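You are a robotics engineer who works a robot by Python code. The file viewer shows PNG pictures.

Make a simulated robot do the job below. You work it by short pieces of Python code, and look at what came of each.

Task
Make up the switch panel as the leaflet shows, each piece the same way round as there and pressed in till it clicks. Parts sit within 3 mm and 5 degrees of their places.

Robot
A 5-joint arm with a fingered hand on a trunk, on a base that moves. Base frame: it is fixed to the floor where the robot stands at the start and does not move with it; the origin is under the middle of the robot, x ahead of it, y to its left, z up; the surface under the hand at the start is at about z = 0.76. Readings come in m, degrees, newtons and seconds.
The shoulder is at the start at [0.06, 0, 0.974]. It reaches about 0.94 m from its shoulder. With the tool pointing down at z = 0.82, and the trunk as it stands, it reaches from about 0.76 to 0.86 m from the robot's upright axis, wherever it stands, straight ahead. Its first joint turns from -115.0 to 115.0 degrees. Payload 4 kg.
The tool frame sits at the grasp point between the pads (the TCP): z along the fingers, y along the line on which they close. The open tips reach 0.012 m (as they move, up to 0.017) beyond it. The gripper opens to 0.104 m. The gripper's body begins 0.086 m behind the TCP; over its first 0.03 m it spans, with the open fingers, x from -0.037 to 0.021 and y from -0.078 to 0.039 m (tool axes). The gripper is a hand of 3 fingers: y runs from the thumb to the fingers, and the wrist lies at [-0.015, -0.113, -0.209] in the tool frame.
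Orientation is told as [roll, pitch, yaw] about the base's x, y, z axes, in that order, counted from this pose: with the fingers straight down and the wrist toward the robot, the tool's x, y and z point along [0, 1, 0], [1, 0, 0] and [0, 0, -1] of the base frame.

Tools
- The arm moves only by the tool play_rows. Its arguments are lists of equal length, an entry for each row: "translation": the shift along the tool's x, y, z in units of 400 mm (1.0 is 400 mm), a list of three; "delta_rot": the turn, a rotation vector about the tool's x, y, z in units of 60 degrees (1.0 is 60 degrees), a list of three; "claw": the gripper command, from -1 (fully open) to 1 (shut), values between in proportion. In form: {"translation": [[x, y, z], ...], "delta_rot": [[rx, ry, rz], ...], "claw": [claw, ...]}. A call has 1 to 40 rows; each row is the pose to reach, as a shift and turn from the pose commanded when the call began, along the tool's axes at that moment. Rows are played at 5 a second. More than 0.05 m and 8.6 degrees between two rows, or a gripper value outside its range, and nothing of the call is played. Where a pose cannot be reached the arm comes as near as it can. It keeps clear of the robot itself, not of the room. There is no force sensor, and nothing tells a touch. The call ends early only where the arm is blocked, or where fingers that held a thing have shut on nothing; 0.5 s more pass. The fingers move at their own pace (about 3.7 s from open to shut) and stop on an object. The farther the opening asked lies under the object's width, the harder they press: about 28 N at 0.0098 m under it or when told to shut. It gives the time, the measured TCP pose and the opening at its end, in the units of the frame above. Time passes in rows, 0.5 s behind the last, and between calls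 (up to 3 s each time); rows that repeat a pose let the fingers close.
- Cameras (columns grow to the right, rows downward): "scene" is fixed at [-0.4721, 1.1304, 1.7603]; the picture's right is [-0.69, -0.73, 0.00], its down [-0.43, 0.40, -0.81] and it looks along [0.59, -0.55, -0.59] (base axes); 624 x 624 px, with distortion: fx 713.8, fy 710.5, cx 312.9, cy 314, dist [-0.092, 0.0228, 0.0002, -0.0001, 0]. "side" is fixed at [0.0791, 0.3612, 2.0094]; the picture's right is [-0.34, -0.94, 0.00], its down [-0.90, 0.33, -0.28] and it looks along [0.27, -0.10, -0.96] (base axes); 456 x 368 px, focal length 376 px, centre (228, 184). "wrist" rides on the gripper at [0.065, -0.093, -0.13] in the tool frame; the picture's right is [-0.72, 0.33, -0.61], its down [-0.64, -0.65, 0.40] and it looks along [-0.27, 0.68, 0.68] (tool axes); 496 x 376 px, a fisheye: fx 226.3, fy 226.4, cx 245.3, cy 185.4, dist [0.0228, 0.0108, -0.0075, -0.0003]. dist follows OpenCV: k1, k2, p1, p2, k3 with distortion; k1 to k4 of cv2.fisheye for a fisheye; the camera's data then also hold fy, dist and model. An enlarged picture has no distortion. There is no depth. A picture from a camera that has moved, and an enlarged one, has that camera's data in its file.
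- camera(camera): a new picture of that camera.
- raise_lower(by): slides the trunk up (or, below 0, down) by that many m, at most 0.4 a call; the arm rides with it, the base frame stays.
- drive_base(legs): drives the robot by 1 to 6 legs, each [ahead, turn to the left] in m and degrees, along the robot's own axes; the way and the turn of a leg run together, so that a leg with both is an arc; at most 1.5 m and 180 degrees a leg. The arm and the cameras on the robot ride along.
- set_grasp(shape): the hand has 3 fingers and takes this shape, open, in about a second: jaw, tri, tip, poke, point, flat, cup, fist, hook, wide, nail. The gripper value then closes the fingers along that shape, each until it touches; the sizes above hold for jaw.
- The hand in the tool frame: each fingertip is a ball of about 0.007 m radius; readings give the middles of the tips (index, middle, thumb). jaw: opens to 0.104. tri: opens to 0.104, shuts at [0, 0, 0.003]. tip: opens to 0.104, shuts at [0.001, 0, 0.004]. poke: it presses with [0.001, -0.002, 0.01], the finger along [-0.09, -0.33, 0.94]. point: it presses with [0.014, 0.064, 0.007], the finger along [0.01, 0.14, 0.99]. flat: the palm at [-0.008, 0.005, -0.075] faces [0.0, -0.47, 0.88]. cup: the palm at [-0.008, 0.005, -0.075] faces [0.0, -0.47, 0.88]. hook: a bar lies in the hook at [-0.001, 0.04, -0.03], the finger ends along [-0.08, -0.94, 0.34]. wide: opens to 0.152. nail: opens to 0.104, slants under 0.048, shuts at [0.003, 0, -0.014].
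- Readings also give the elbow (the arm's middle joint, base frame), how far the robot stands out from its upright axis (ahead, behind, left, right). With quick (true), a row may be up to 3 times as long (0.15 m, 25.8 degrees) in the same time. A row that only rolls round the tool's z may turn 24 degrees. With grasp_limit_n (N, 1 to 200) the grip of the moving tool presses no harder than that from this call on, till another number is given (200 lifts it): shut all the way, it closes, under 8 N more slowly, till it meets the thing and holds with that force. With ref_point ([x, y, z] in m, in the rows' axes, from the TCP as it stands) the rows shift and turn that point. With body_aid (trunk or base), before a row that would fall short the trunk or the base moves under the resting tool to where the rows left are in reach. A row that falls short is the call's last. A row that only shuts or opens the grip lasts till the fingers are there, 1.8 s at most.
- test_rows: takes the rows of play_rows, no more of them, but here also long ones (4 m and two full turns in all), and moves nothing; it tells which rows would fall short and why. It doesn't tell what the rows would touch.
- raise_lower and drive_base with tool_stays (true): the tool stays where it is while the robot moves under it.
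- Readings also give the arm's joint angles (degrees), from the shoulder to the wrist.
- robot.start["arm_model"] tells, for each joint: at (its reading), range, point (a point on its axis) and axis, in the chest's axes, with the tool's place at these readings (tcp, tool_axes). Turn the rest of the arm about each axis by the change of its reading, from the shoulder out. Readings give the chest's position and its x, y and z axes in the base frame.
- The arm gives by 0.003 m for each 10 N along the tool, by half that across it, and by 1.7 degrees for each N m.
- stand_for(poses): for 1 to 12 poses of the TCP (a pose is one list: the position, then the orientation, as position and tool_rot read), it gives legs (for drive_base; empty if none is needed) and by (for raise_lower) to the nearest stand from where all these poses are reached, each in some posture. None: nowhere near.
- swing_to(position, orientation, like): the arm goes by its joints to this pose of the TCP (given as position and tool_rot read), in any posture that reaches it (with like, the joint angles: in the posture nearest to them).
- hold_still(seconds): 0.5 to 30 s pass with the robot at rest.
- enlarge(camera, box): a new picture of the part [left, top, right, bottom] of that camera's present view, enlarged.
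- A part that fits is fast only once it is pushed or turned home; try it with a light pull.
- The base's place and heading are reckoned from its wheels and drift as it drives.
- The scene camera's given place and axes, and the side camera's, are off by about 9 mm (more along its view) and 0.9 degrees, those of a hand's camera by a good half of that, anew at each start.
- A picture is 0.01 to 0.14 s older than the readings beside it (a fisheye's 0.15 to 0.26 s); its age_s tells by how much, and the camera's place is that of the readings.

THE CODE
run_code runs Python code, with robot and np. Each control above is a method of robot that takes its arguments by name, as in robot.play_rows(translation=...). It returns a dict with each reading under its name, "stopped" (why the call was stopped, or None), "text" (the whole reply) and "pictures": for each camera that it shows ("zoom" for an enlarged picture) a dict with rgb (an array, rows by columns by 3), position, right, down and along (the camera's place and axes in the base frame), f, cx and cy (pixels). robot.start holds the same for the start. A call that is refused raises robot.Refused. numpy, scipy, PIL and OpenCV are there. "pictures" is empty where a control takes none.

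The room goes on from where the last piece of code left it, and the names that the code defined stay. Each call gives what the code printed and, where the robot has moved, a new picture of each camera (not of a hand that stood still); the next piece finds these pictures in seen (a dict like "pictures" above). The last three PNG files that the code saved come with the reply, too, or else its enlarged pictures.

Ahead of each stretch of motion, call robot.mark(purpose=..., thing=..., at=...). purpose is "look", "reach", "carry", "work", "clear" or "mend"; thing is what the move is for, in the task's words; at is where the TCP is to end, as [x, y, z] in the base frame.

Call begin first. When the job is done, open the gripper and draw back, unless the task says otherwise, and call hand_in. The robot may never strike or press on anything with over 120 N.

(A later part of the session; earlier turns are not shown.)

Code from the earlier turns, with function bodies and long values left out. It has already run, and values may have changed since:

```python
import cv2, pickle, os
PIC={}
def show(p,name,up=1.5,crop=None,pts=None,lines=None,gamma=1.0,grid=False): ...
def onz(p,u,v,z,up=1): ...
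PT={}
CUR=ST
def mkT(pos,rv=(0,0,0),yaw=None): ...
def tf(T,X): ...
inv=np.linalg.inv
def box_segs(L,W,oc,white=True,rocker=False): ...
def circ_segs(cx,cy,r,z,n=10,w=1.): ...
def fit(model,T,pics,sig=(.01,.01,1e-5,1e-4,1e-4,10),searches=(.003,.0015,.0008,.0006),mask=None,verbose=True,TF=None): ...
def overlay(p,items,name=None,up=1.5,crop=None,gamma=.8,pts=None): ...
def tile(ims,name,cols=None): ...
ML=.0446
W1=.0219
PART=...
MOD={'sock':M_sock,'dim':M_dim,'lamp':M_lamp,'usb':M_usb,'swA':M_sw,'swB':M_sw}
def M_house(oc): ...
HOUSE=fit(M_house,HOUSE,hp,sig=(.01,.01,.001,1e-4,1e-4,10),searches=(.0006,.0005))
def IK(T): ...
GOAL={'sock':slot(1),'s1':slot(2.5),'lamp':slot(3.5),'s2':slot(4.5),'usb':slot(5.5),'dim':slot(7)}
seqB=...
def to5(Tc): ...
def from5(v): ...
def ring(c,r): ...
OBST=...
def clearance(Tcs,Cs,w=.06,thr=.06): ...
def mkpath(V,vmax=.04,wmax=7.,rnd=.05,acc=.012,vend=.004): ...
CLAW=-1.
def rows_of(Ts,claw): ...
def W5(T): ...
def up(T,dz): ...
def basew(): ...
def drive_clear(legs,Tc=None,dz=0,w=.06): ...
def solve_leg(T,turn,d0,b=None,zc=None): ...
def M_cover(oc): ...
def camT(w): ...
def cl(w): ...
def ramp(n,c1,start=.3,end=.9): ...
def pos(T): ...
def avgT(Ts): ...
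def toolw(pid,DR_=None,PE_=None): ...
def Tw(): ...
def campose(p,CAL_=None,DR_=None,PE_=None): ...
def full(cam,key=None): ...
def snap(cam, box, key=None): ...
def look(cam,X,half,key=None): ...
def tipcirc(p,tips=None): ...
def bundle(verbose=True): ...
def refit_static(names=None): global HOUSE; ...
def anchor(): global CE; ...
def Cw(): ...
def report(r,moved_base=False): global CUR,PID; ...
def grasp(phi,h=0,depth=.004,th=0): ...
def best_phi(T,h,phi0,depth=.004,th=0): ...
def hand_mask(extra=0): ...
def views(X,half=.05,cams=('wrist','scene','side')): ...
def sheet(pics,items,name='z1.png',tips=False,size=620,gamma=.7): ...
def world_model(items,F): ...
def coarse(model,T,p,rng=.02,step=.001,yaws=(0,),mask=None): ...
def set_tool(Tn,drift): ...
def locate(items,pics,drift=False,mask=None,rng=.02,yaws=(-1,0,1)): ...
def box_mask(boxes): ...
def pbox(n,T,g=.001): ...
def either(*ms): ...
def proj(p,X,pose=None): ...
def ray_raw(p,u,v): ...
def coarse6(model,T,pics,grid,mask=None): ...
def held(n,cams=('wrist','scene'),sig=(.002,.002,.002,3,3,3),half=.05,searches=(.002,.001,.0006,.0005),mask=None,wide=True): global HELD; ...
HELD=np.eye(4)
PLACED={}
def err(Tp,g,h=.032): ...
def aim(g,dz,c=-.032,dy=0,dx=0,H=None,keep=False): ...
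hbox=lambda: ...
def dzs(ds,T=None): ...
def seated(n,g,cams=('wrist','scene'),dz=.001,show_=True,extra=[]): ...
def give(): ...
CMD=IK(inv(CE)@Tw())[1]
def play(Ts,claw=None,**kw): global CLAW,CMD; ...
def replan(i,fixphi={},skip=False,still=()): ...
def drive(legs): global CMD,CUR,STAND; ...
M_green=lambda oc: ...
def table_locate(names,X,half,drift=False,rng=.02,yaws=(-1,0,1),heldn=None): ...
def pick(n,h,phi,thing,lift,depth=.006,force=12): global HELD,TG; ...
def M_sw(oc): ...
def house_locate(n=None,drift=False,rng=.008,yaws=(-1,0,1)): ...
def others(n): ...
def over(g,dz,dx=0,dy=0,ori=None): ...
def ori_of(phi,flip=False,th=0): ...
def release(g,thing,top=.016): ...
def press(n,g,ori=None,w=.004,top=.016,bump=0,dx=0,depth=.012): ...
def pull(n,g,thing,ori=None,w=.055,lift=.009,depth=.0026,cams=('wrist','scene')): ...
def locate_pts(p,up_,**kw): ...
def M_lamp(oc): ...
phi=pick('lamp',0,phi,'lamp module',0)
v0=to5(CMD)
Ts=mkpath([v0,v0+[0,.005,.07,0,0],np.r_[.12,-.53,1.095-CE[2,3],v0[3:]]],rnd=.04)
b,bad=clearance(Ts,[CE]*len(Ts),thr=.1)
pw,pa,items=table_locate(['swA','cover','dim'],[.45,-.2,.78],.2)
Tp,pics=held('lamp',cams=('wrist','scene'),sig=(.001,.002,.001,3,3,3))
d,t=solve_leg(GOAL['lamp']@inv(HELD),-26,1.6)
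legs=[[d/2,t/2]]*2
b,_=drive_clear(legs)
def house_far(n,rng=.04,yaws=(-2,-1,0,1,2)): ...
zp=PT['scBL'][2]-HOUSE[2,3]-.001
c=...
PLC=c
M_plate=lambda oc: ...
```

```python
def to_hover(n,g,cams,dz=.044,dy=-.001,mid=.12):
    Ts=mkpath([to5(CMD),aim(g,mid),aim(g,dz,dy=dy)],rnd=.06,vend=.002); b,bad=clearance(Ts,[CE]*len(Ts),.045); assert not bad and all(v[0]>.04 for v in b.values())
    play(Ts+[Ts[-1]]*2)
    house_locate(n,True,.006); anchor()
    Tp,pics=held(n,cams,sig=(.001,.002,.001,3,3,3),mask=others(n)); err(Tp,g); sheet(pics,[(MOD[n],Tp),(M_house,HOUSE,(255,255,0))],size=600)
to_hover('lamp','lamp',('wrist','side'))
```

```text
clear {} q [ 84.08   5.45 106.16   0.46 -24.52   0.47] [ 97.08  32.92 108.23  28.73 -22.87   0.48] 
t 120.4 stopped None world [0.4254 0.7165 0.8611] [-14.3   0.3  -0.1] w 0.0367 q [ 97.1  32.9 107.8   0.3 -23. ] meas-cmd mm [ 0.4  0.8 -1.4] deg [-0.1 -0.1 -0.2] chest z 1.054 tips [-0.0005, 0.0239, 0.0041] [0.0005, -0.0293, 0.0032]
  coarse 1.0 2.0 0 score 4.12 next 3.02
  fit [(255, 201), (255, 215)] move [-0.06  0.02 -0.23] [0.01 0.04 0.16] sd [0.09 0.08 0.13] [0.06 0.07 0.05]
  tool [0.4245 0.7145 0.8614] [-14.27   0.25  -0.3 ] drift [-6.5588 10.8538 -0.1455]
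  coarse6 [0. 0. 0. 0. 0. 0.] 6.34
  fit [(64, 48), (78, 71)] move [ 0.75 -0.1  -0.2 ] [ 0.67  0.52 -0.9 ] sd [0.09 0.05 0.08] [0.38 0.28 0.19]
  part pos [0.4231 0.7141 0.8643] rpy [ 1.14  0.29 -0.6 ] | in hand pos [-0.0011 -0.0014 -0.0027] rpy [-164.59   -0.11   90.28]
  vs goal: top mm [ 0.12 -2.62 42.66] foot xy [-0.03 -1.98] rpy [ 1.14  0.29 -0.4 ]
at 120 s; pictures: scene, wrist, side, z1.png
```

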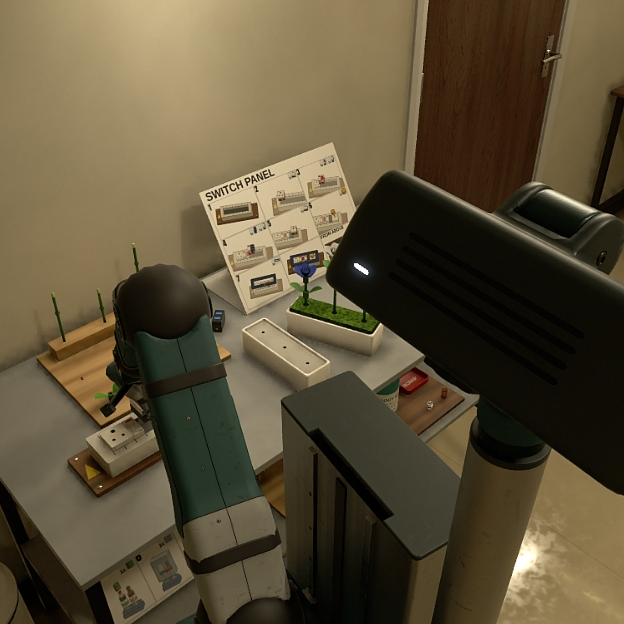

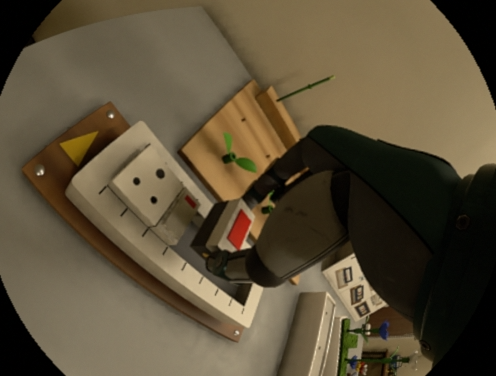

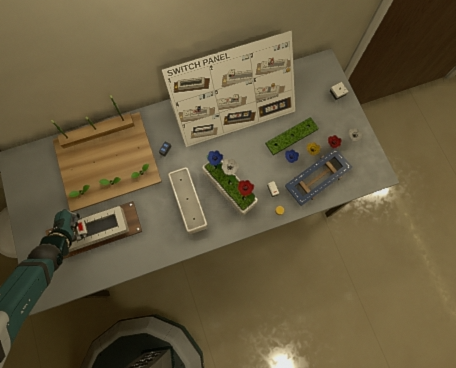

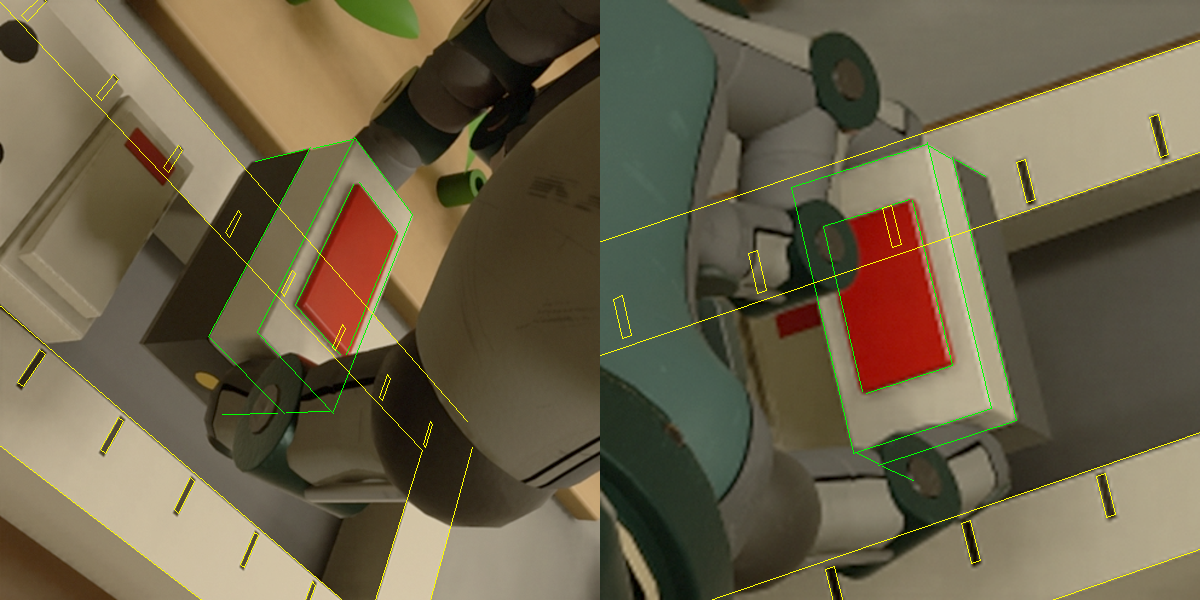

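```python
def mouth(n,g,cams,dy=-.0004):
    y0=(inv(GOAL[g])@CE@CMD@HELD)[1,3]
    Ts=[from5(v) for v in [aim(g,.040,dy=(y0+dy)/2),aim(g,.037,dy=dy-.0003),aim(g,.033,dy=dy),aim(g,.028,dy=dy),aim(g,.024,dy=dy),aim(g,.023,dy=dy)]]
    play(Ts+[Ts[-1]]); house_locate(n); give()
    Tp,pics=held(n,cams,sig=(.001,.001,.001,2,1,2),mask=others(n),wide=False); err(Tp,g); sheet(pics,[(MOD[n],Tp)],size=500)
    E=inv(GOAL[g])@Tp; return np.abs(tf(E,[0,0,-.032])[:2]).max()<.0018 and E[2,3]<.025
def insert(n,g,cams,dy=0):
    global CE
    Cn=Tw()@inv(CMD); A=CE@CMD; B=Cn@CMD; M=avgT([A,B]); M[:3,3]=.3*A[:3,3]+.7*B[:3,3]; CE=M@inv(CMD)
    Ts=[from5(aim(g,d,c,dy=dy,keep=True)) for d,c in [(.020,-.032),(.017,-.032),(.013,-.028),(.009,-.024),(.006,-.02),(.004,-.02),(.0025,-.02)]]
    play(Ts+[Ts[-1]]); house_locate(n); give()
    Tp,pics=held(n,cams,sig=(.001,.001,.001,2,1,2),mask=others(n),wide=False); err(Tp,g); sheet(pics,[],size=500)
if mouth('lamp','lamp',('wrist','side')): insert('lamp','lamp',('wrist','side'))
```

```text
t 121.9 stopped None world [0.4236 0.7152 0.8418] [-14.9  -0.3   0.4] w 0.0367 q [ 96.9  35.  108.6  -3.4 -23.7] meas-cmd mm [-0.6 -1.2  0.1] deg [-0.1  0.   0.2] chest z 1.054 tips [-0.0005, 0.0239, 0.0041] [0.0005, -0.0293, 0.0032]
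  fit [(210, 156), (210, 180)] move [-0.58 -0.83 -0.87] [ 0.03  0.03 -0.07] sd [0.09 0.06 0.13] [0.06 0.07 0.05]
  tool [0.4242 0.7161 0.8427] [-14.92  -0.33   0.43] drift [-6.5588 10.8538 -0.1455]
  give mm [-0.1 -0.4  1. ] about 3 N
  fit [(66, 54), (78, 69)] move [ 0.03 -0.19 -0.16] [ 0.15 -0.21 -0.01] sd [0.08 0.05 0.08] [0.38 0.27 0.19]
  part pos [0.4229 0.7155 0.8454] rpy [ 0.64 -0.51  0.12] | in hand pos [-0.0013 -0.0014 -0.0025] rpy [-164.44    0.09   90.35]
  vs goal: top mm [-0.12 -1.26 23.82] foot xy [ 0.16 -0.9 ] rpy [ 0.64 -0.51  0.32]
t 123.6 stopped None world [0.423  0.7156 0.8231] [-14.9  -0.4   0.4] w 0.0367 q [ 96.8  37.4 108.4  -5.7 -23.6] meas-cmd mm [-1.2 -1.4  1.7] deg [-0.1 -0.1  0.1] chest z 1.0541 tips [-0.0005, 0.0239, 0.0041] [0.0005, -0.0293, 0.0032]
  fit [(185, 150), (187, 159)] move [-1.61 -1.13 -0.91] [-0.    0.04 -0.03] sd [0.09 0.06 0.13] [0.06 0.07 0.05]
  tool [0.4246 0.7168 0.824 ] [-14.95  -0.47   0.44] drift [-6.5588 10.8538 -0.1455]
  give mm [ 0.4 -0.3  2.7] about 9 N
  fit [(44, 40), (78, 62)] move [-0.34 -0.19  0.79] [0.19 0.14 0.01] sd [0.09 0.06 0.14] [0.52 0.4  0.24]
  part pos [0.4228 0.716  0.8276] rpy [ 0.8  -0.5   0.14] | in hand pos [-0.0016 -0.0017 -0.0032] rpy [-164.26   -0.05   90.3 ]
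  vs goal: top mm [-0.13 -0.75  5.94] foot xy [ 0.14 -0.3 ] rpy [ 0.8  -0.5   0.34]
at 124 s; pictures: scene, wrist, side, z1.png
```

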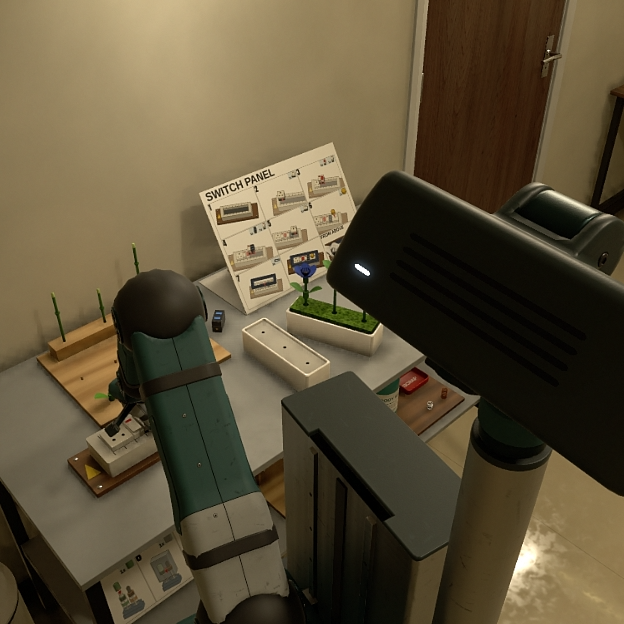

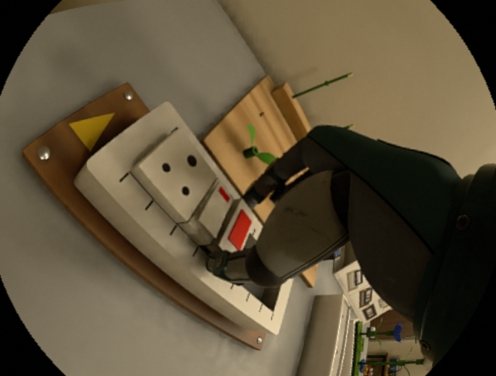

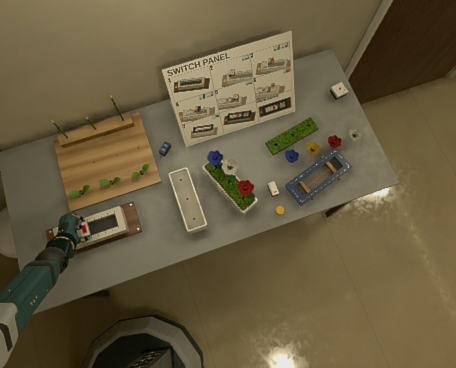

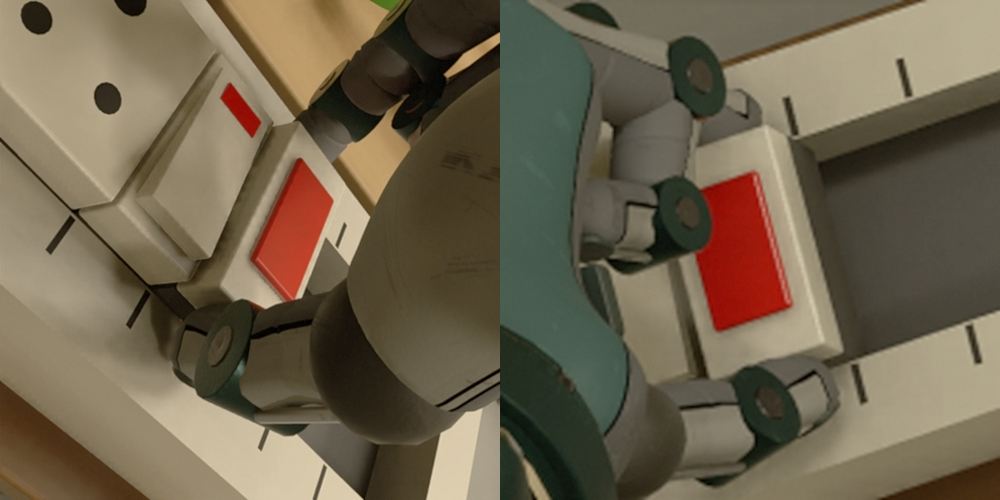

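```python
def press(n,g,ori=None,w=.004,top=.016,bump=0,dx=0,depth=.012,cams=('wrist','scene')):
    o0=to5(CMD)[3:]; ori=o0 if ori is None else ori; k=max(1,int(np.ceil(np.abs(ori-o0).max()/4.5)))
    Ts=[over(g,top,dx*(i+1)/k,ori=o0+(ori-o0)*(i+1)/k) for i in range(k)]
    if k>1 or dx: Ts.append(Ts[-1])
    Ts+=[over(g,bump+d,dx,ori=ori) for d in list(np.linspace(.009,-depth,7))+[-depth]]
    play(Ts,cl(w)); PLACED[n]=GOAL[g]; house_locate(); give(); return seated(n,g,cams)
release('lamp','lamp module')
Tp=press('lamp','lamp',bump=.0018,cams=('wrist','side')); os.replace('z1.png','z2.png')
if (inv(GOAL['lamp'])@Tp)[2,3]<.0004: Tp=pull('lamp','lamp','lamp module',cams=('wrist','side'))
```

```text
t 125.7 stopped None world [0.4242 0.7175 0.847 ] [-14.8  -0.4   0.5] w 0.0563 q [ 96.6  34.2 108.8  -2.8 -23.5] meas-cmd mm [ 0.2 -0.2 -1. ] deg [-0.1  0.   0. ] chest z 1.054 tips [0.0005, 0.0334, 0.0044] [-0.0004, -0.0359, 0.0037]
t 129.6 stopped None world [0.4248 0.7186 0.8362] [-15.   -1.1   0.5] w 0.0021 q [ 96.6  36.1 108.5  -5.  -23.4] meas-cmd mm [ 0.7  0.9 14.4] deg [-0.8 -0.1  0.3] chest z 1.0548 tips [0.0015, 0.0083, 0.0039] [-0.0008, -0.0093, 0.0033]
  fit [(242, 176), (242, 201)] move [-0.06 -0.75  0.03] [ 0.02 -0.01 -0.04] sd [0.08 0.06 0.12] [0.06 0.07 0.05]
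  tool [0.4249 0.7193 0.8362] [-15.    -1.06   0.52] drift [-6.5588 10.8538 -0.1455]
  give mm [ 0.9  1.6 14.4] about 48 N
  coarse6 [ 0.     -0.001  -0.0005  0.      0.      0.    ] 5.47
  fit [(47, 42), (64, 60)] move [-0.03 -0.02  0.08] [ 0.07 -0.26  1.77] sd [0.08 0.06 0.14] [0.54 0.38 0.24]
  vs goal: top mm [-0.03 -1.02 -0.42] foot xy [ 0.11 -0.98] rpy [ 0.07 -0.26  1.77]
t 133.2 stopped None world [0.4236 0.7167 0.8227] [-14.9  -0.2   0.3] w 0.0384 q [ 96.8  37.3 108.5  -5.6 -23.6] meas-cmd mm [-0.4 -1.  -2.3] deg [ 0.1 -0.   0.2] chest z 1.054 tips [0.0, 0.0241, 0.004] [0.0001, -0.0305, 0.0026]
  fit [(209, 159), (208, 174)] move [-0.84 -0.74 -0.32] [-0.01  0.04 -0.09] sd [0.09 0.06 0.13] [0.06 0.07 0.05]
  tool [0.4244 0.7174 0.823 ] [-14.88  -0.25   0.43] drift [-6.5588 10.8538 -0.1455]
  give mm [ 0.4 -0.2 -2. ] about -7 N
  coarse6 [ 0.     -0.001  -0.0005  0.      0.      0.    ] 5.25
  fit [(39, 35), (69, 62)] move [-0.05  0.37  0.24] [-0.93 -0.24  1.71] sd [0.09 0.05 0.12] [0.49 0.43 0.23]
  vs goal: top mm [-0.05 -0.63 -0.26] foot xy [ 0.09 -1.15] rpy [-0.94 -0.22  1.71]
at 133 s; pictures: scene, wrist, side, z2.png, z1.png
```

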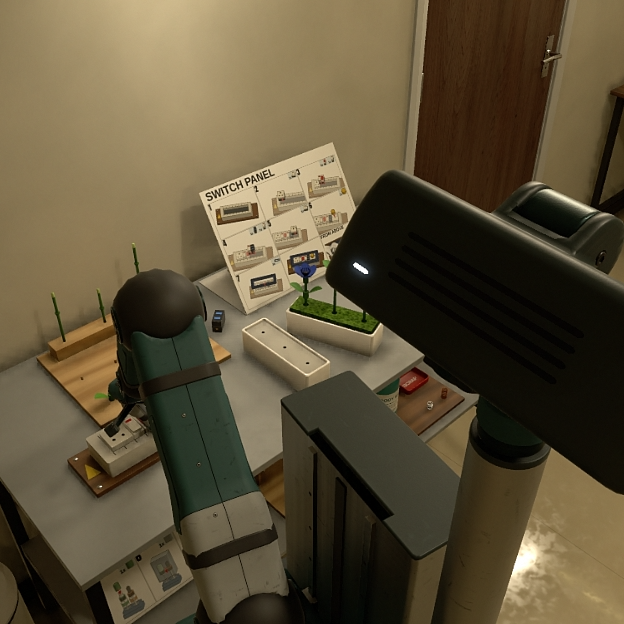

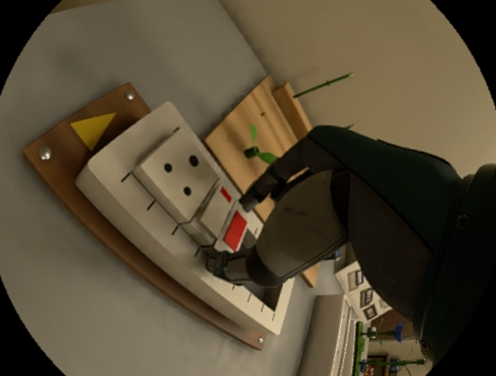

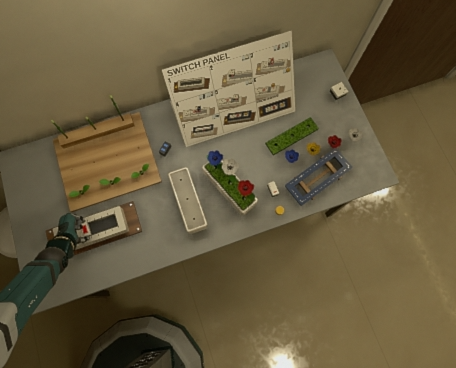

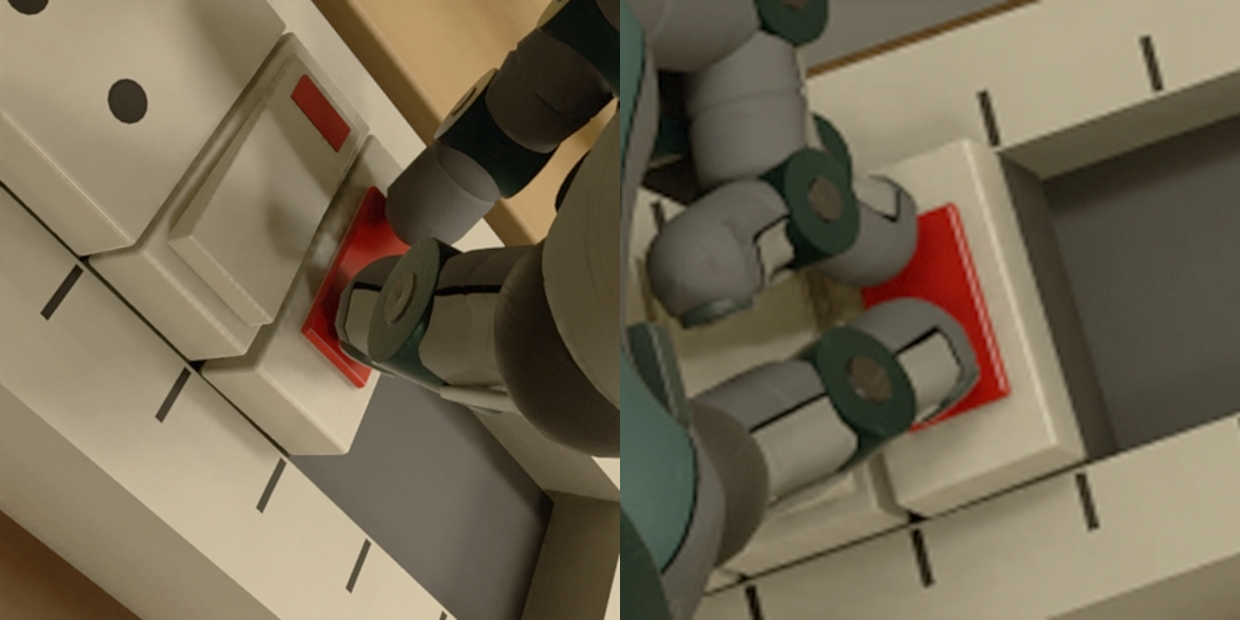

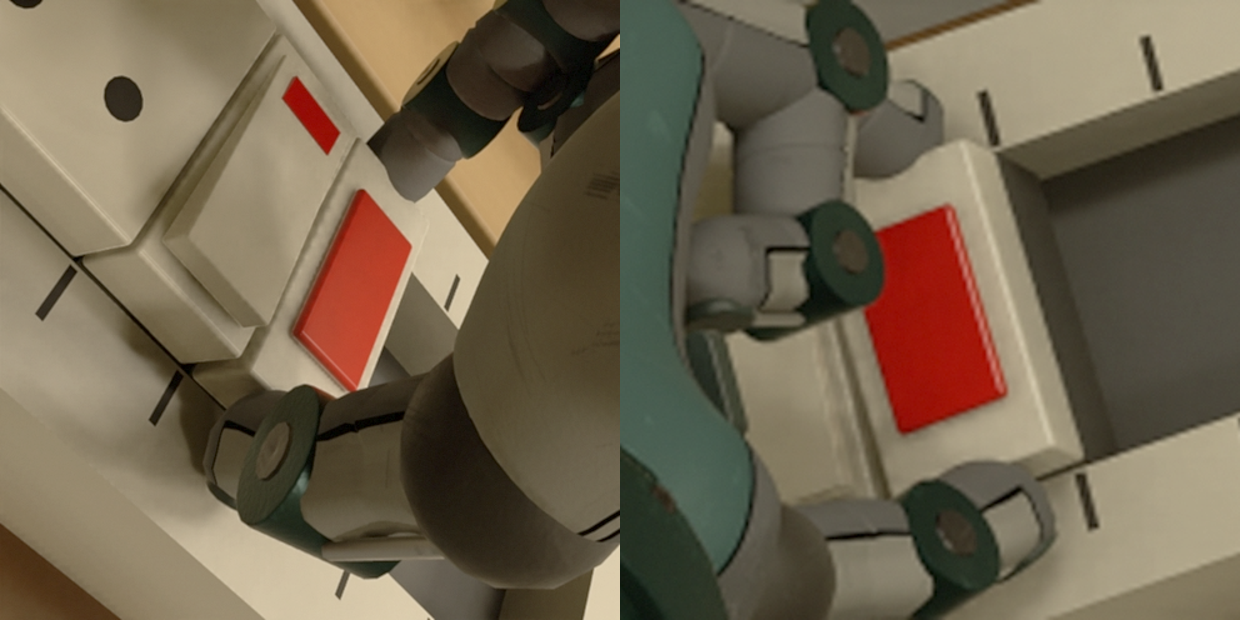

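```python
robot.mark(purpose='work',thing='lamp module',at=pos(CE@over('lamp',-.0092,dy=.003)))
play([over('lamp',-.0092,dy=y) for y in (.0005,.0015,.0025,.0033,.0033,.0033)],grasp_limit_n=14)
house_locate(); give(); Tp=seated('lamp','lamp',('wrist','side'))
```

```text
t 134.5 stopped None world [0.4236 0.7181 0.8225] [-14.7  -0.4   0.3] w 0.0371 q [ 96.6  37.4 108.7  -6.  -23.4] meas-cmd mm [-0.4 -2.9 -0.4] deg [-0.   0.1  0.6] chest z 1.0541 tips [-0.0017, 0.0243, 0.0037] [-0.0011, -0.03, 0.0029]
  fit [(213, 163), (210, 180)] move [-0.79 -0.88  0.03] [ 0.03  0.03 -0.19] sd [0.09 0.06 0.13] [0.06 0.07 0.05]
  tool [0.4244 0.719  0.8224] [-14.75  -0.47   0.48] drift [-6.5588 10.8538 -0.1455]
  give mm [ 0.5 -2.  -0.4] about -1 N
  coarse6 [ 0.     0.    -0.001  0.     0.     0.   ] 4.99
  fit [(34, 26), (70, 61)] move [ 0.04 -0.24  0.24] [-1.51 -1.49  1.25] sd [0.1  0.06 0.16] [0.52 0.46 0.24]
  vs goal: top mm [ 0.04 -0.24 -0.76] foot xy [ 0.88 -1.08] rpy [-1.53 -1.47  1.27]
at 135 s; pictures: scene, wrist, side, z1.png
```

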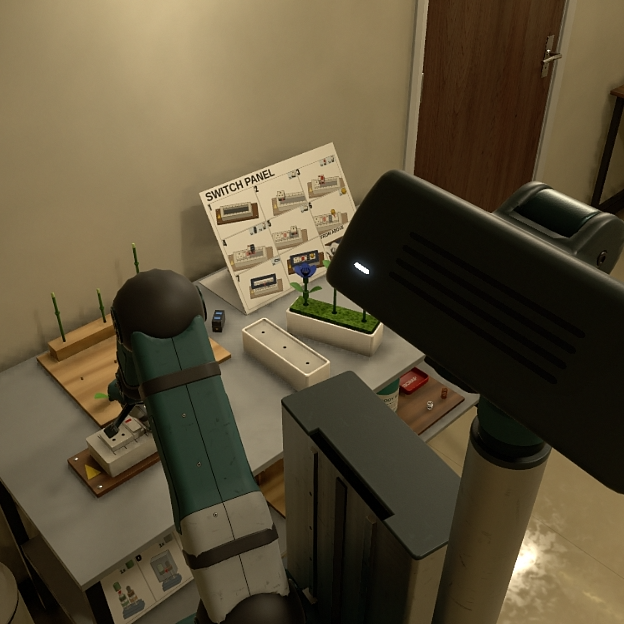

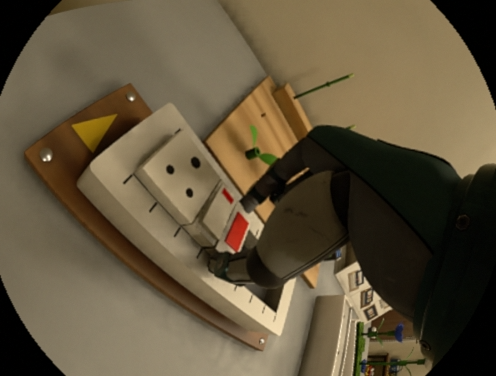

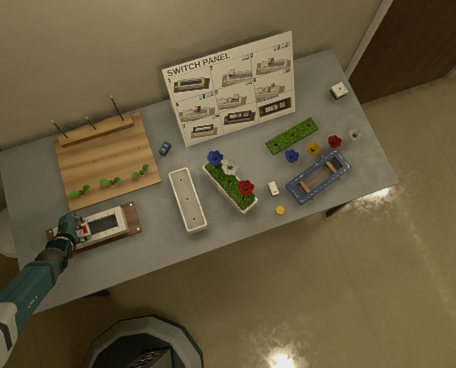

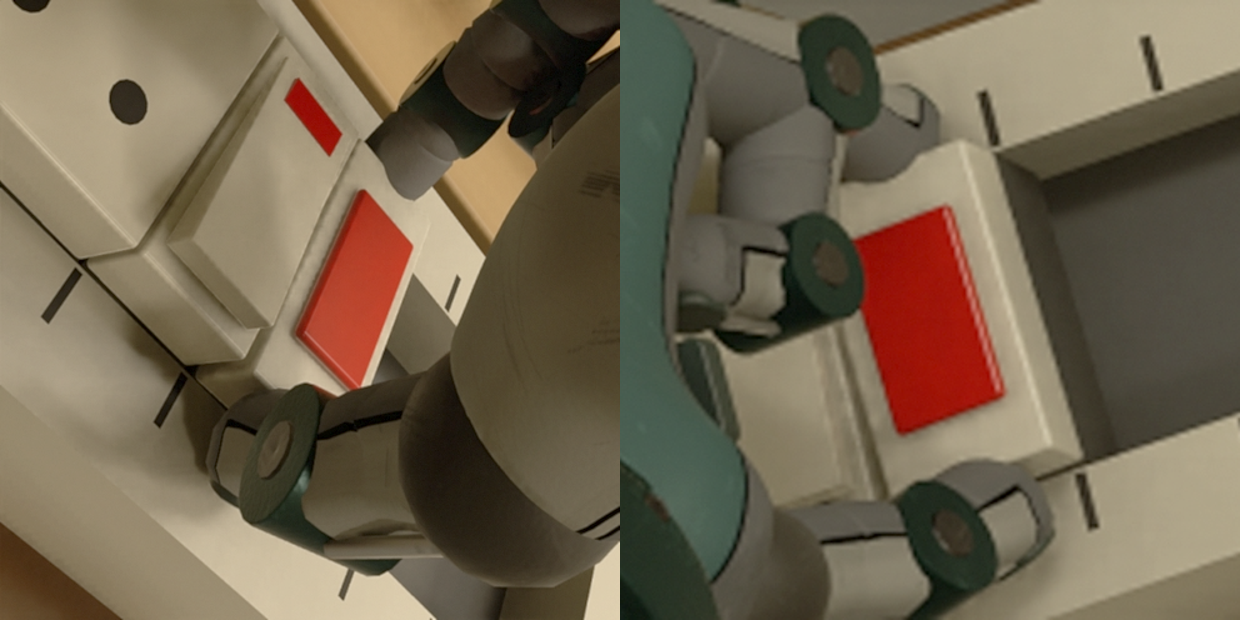

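```python
x=replan(3); phi=max(x[4],11); TG=PART['swA']@grasp(phi,0,.006)
leg=solve_leg(TG,round(x[1]),x[0])
v0=to5(CMD); v2=np.r_[.10,-.50,1.085-CE[2,3],180,-92]
Ts=mkpath([to5(over('lamp',-.009)),to5(over('lamp',.05)),v2],rnd=.04); _,bad=clearance(Ts,[CE]*len(Ts)); b,_=drive_clear([leg],Ts[-1]); assert not bad and all(v[0]>.04 for v in b.values())
robot.mark(purpose='clear',thing='lamp module',at=pos(CE@Ts[-1]))
play([CMD]+Ts,cl(.06))
Tp=seated('lamp','lamp',('side',),show_=False)
p=look('side',GOAL['lamp'][:3,3],.06); Tp=fit(M_lamp,GOAL['lamp']@mkT([0,-.0006,-.0002],yaw=1),[p],sig=(.0003,.001,.0001,.3,.2,2),mask=others('lamp'),searches=(.001,.0006)); err(Tp,'lamp')
show(p,'z1.png',2.2)
```

```text
plan swA [ -0.903  38.904   0.581 -55.244   9.917] [ 0.053 18.936 -0.193 17.711 20.109]
  leg -0.912 39 -> [ -0.0192  -0.0435 117.6263] e,dist,q1 [ -0.      0.535 101.998] pen [0.0046 0.0218 0.     0.    ]
  clear {'leaves': (0.057, 'finger')} q [ 81.34  21.05  80.1   -4.49 -92.     0.47] [ 96.73  36.41 108.6   78.38 -23.57   0.58] 
  ends [ -0.0192  -0.0435 117.6263]
  clear {} q [ 81.34  21.52  80.1   78.38 -92.     0.58] [ 81.34  21.52  80.1   78.38 -92.     0.58] 
t 139.4 stopped None world [0.3641 0.8395 1.0874] [-0.2 37.  89.1] w 0.0617 q [ 81.3  21.4  80.2  78.3 -92. ] meas-cmd mm [-0.1 -1.6  0.9] deg [-0.1 -0.   0. ] chest z 1.0541 tips [0.0002, 0.0376, 0.0045] [-0.0003, -0.0381, 0.0026]
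  coarse6 [ 0.    -0.001  0.001  0.     0.     0.   ] 3.29
  fit [(94, 85)] move [-0.18  0.29 -0.63] [-0.87 -0.32  1.66] sd [0.24 0.27 0.88] [0.59 0.62 0.25]
  vs goal: top mm [-0.18 -0.71  0.37] foot xy [ 0.01 -1.19] rpy [-0.88 -0.31  1.66]
  fit [(95, 76)] move [0.07 0.13 0.  ] [-0.02 -0.01  0.76] sd [0.08 0.07 0.1 ] [0.28 0.2  0.26]
  vs goal: top mm [ 0.07 -0.47 -0.2 ] foot xy [ 0.07 -0.48] rpy [-0.02 -0.01  1.76]
at 139 s; pictures: scene, wrist, side, z1.png
```

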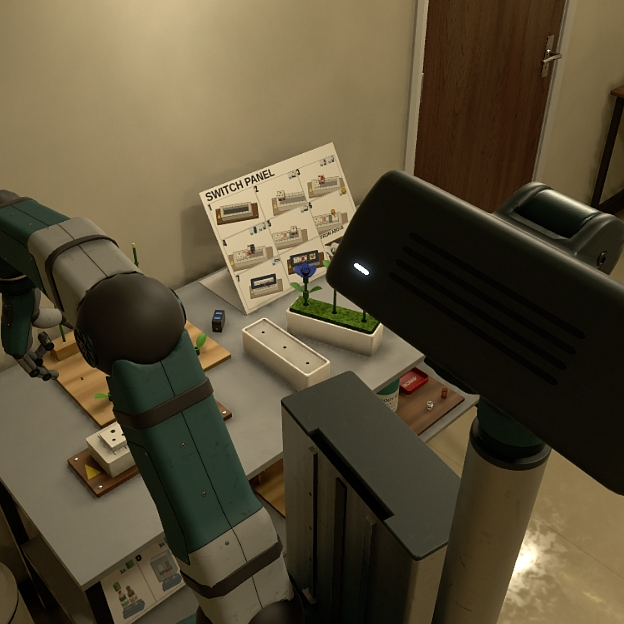

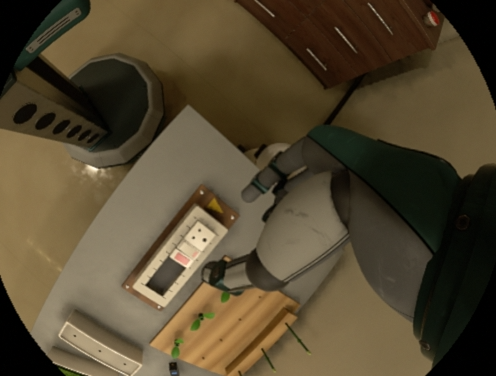

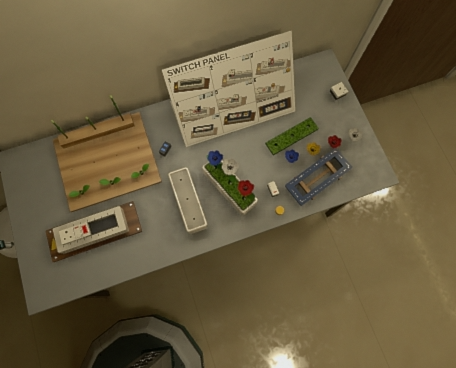

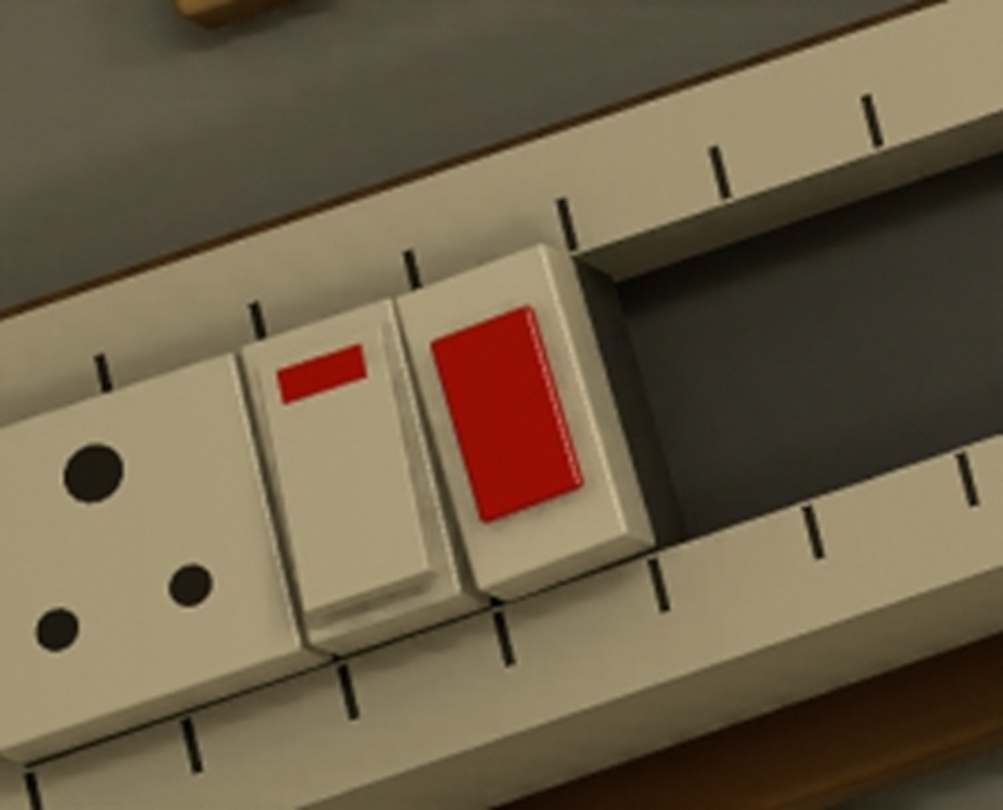

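```python
PLACED['lamp']=Tp
phi=12; TG=PART['swA']@grasp(phi,0,.006)
leg=solve_leg(TG,32,-.9); b,_=drive_clear([leg]); assert all(v[0]>.04 for v in b.values())
robot.mark(purpose='reach',thing='second switch module',at=pos(TG))
drive([leg])
pw=full('wrist'); items=[(MOD[n],PART[n]) for n in ['swA','cover']]+[(M_green,np.eye(4))]
show(pw,'z1.png',2.5,pts=proj(pw,np.array([PT[k] for k in ['knob','swAr','g1','g2','g3','cv1','cv2','cv3','cv4','pl1','pl2','pl3']])))
```

```text
leg -0.925 32 -> [ -0.0719  -0.0686 110.6263] e,dist,q1 [ 0.     0.586 93.782] pen [0.     0.0281 0.     0.    ]
  ends [ -0.0719  -0.0686 110.6263]
  clear {'flowers': (0.056, 'finger')} q [ 81.34  21.52  80.1   78.38 -92.     0.58] [ 81.34  21.52  80.1   78.38 -92.     0.58] 
  FK-CMD [ 0.5 -0.3  0.1]
t 144.4 stopped None world [0.3595 0.184  1.0861] [ -0.2  37.  120.3] w 0.0617 q [ 81.3  21.5  80.1  78.3 -91.9] meas-cmd mm [ 0.  0. -0.] deg [ 0.  0. -0.] chest z 1.0542 tips [0.0002, 0.0376, 0.0045] [-0.0003, -0.0381, 0.0026]
base [ -0.077   -0.0793 109.7891] [-0.0682, -0.0903, 109.7]
at 144 s; pictures: scene, wrist, side, z1.png
```

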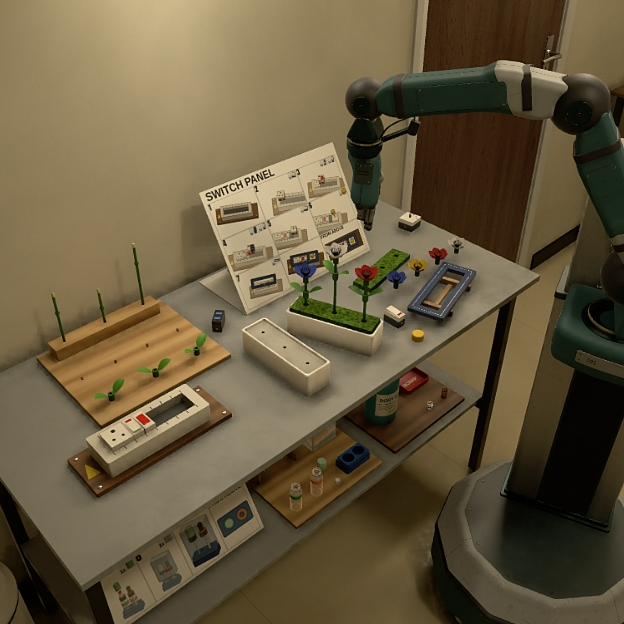

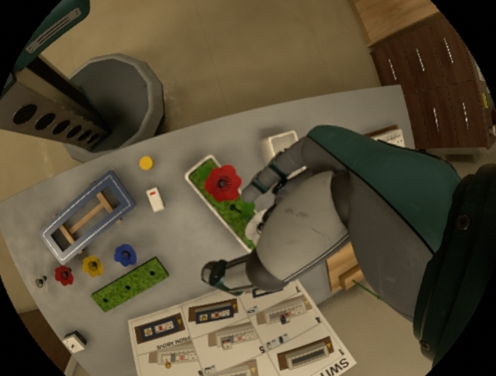

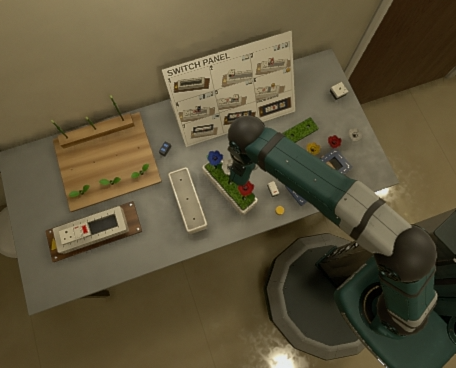

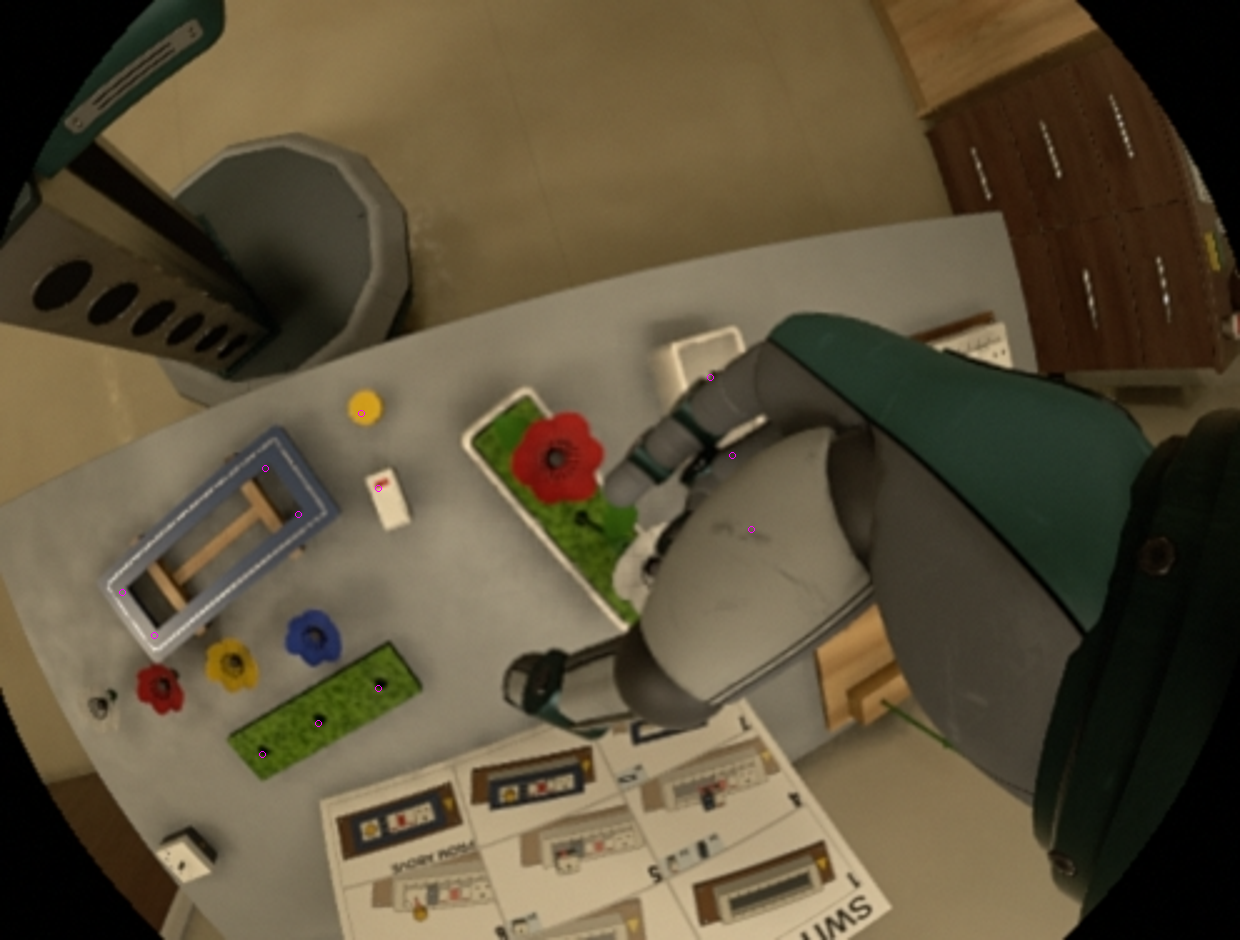

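```python
locate_pts(pw,2.5,knob=(365,407),swAr=(382,483),g1=(381,684),g2=(320,719),g3=(264,751))
pw,pa,items=table_locate(['swA','cover','dim'],[.38,.0,.78],.16,drift=True,rng=.002,yaws=(0,)); anchor(); print(basew())
phi=best_phi(PART['swA'],0,phi); TG=PART['swA']@grasp(phi,0,.006); print(phi,IK(inv(CE)@TG)[0],IK(inv(CE)@TG)[3])
Tm=up(TG,.17); Tm[1,3]-=.02
Ts=mkpath([to5(CMD),W5(Tm),W5(up(TG,.05))],rnd=.08,vend=.002); _,bad=clearance(Ts,[CE]*len(Ts)); T2_=[from5(W5(up(TG,z))) for z in (.04,.02,0)]; clearance(T2_,[CE]*3)
ps=[look('scene',[.39,.22,.96],.1),look('side',[.39,.22,.96],.1)]
tile([show(p,None,600/p['rgb'].shape[0],pts=proj(p,OBST['flowers'])) for p in ps],'z1.png')
```

```text
res [ 0.   0.2 -0.1  0.   0.1 -0.2  0.  -0.  -0.  -0.2] drift [-3.1335  5.8999 -0.0127]
  coarse -2.0 0.0 0 score 3.31 next 3.23
  fit [(947, 844), (820, 782)] move [ 2.36 -0.83 -0.33] [ 0.09 -0.03 -0.1 ] sd [0.4  0.29 0.31] [0.05 0.06 0.03]
  tool [0.3622 0.1807 1.0864] [ -0.12  37.03 120.62] drift [-3.1976  6.1051  0.0845]
[ -0.0733  -0.0844 110.0191]
13.688474433333877 [  91.1865   57.5203   75.956    85.7324 -157.9885] 0.5930500545526971
  clear {'flowers': (0.014, 'wrist'), 'sample': (0.054, 'finger')} q [  81.5    21.8    77.     78.85 -159.02    0.58] [ 92.51  52.15  80.38  98.19 -93.37   0.59] 
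  clear {'flowers': (0.0, 'fore'), 'sample': (0.035, 'finger')} q [  91.19   53.17   75.96   85.73 -157.99    0.59] [  91.19   57.52   76.9    89.14 -157.99    0.59]
at 144 s; pictures: z1.png
```

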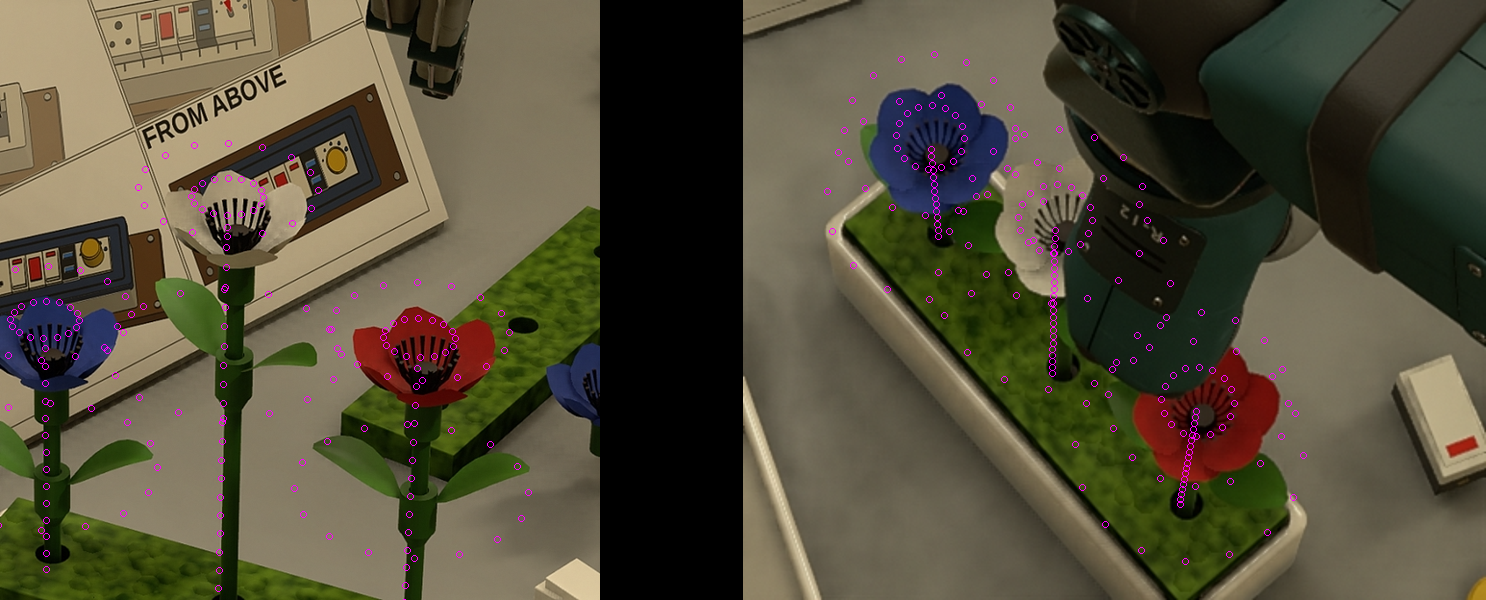

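```python
phi=best_phi(PART['swA'],180,12); TG=PART['swA']@grasp(phi,180,.006); print(phi,IK(inv(CE)@TG)[0],IK(inv(CE)@TG)[3])
Tm=up(TG,.19); Tm[1,3]-=.03; vm=W5(Tm); vm[3]+=8; vm[4]-=15
Ts=mkpath([to5(CMD),vm,W5(up(TG,.05))],rnd=.08,vend=.002); b,bad=clearance(Ts,[CE]*len(Ts),thr=.08); T2_=[from5(W5(up(TG,z))) for z in (.04,.02,0)]; b2,bad2=clearance(T2_,[CE]*3,thr=.08)
t=robot.test_rows(**rows_of(Ts+T2_,CLAW))['text']; print(t)
assert not bad and not bad2 and all(v[0]>.035 for v in list(b.values())+list(b2.values())) and t.startswith('every')
seqB[3]=('swA','s2',180)
robot.mark(purpose='reach',thing='second switch module',at=pos(TG))
play(Ts+[Ts[-1]]*2)
M_knob=lambda oc: circ_segs(0,0,.0128,0,16)
MOD['knob']=M_knob
pw,pa,items=table_locate(['swA','cover','knob'],PART['swA'][:3,3],.11,drift=True,rng=.008); anchor()
sheet([pa,look('scene',PART['swA'][:3,3]+[0,0,.025],.07)],items,tips=True,size=550)
```

```text
8.295909894640362 [ 97.7527  31.4888 132.3923 -21.564   13.6348] 0.34875136341618024
  clear {'flowers': (0.044, 'finger'), 'sample': (0.064, 'thumb'), 'heads': (0.075, 'finger')} q [ 81.53   7.62  80.72 -13.76 -90.8    0.34] [ 99.11  22.73 133.34  77.63  13.64   0.58] 
  clear {'flowers': (0.063, 'cam'), 'sample': (0.06, 'thumb'), 'heads': (0.053, 'finger')} q [ 97.75  24.44 132.39 -21.56  13.64   0.34] [ 97.75  31.49 133.26 -15.39  13.64   0.35] 
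every row is in reach
fingertips at the last pose, as now bent (base frame): [[0.394, 0.088, 0.785], [0.354, 0.071, 0.834], [0.319, 0.087, 0.786]]
t 149.5 stopped None world [0.3537 0.0931 0.8379] [8.3 0.  1.4] w 0.0617 q [ 97.8  22.7 133.3 -13.8  13.6] meas-cmd mm [-0.6  0.1 -1.2] deg [ 0. -0.  0.] chest z 1.0542 tips [0.0002, 0.0376, 0.0045] [-0.0003, -0.0381, 0.0026]
  coarse 1.0 -1.0 0 score 3.71 next 3.38
  fit [(669, 630), (385, 372)] move [-0.29  0.15 -0.69] [ 0.08 -0.   -0.13] sd [0.12 0.1  0.22] [0.06 0.08 0.04]
  tool [0.353  0.0939 0.8386] [8.21 0.04 1.53] drift [-3.7109  6.1681  0.2115]
at 150 s; pictures: scene, wrist, side, z1.png
```

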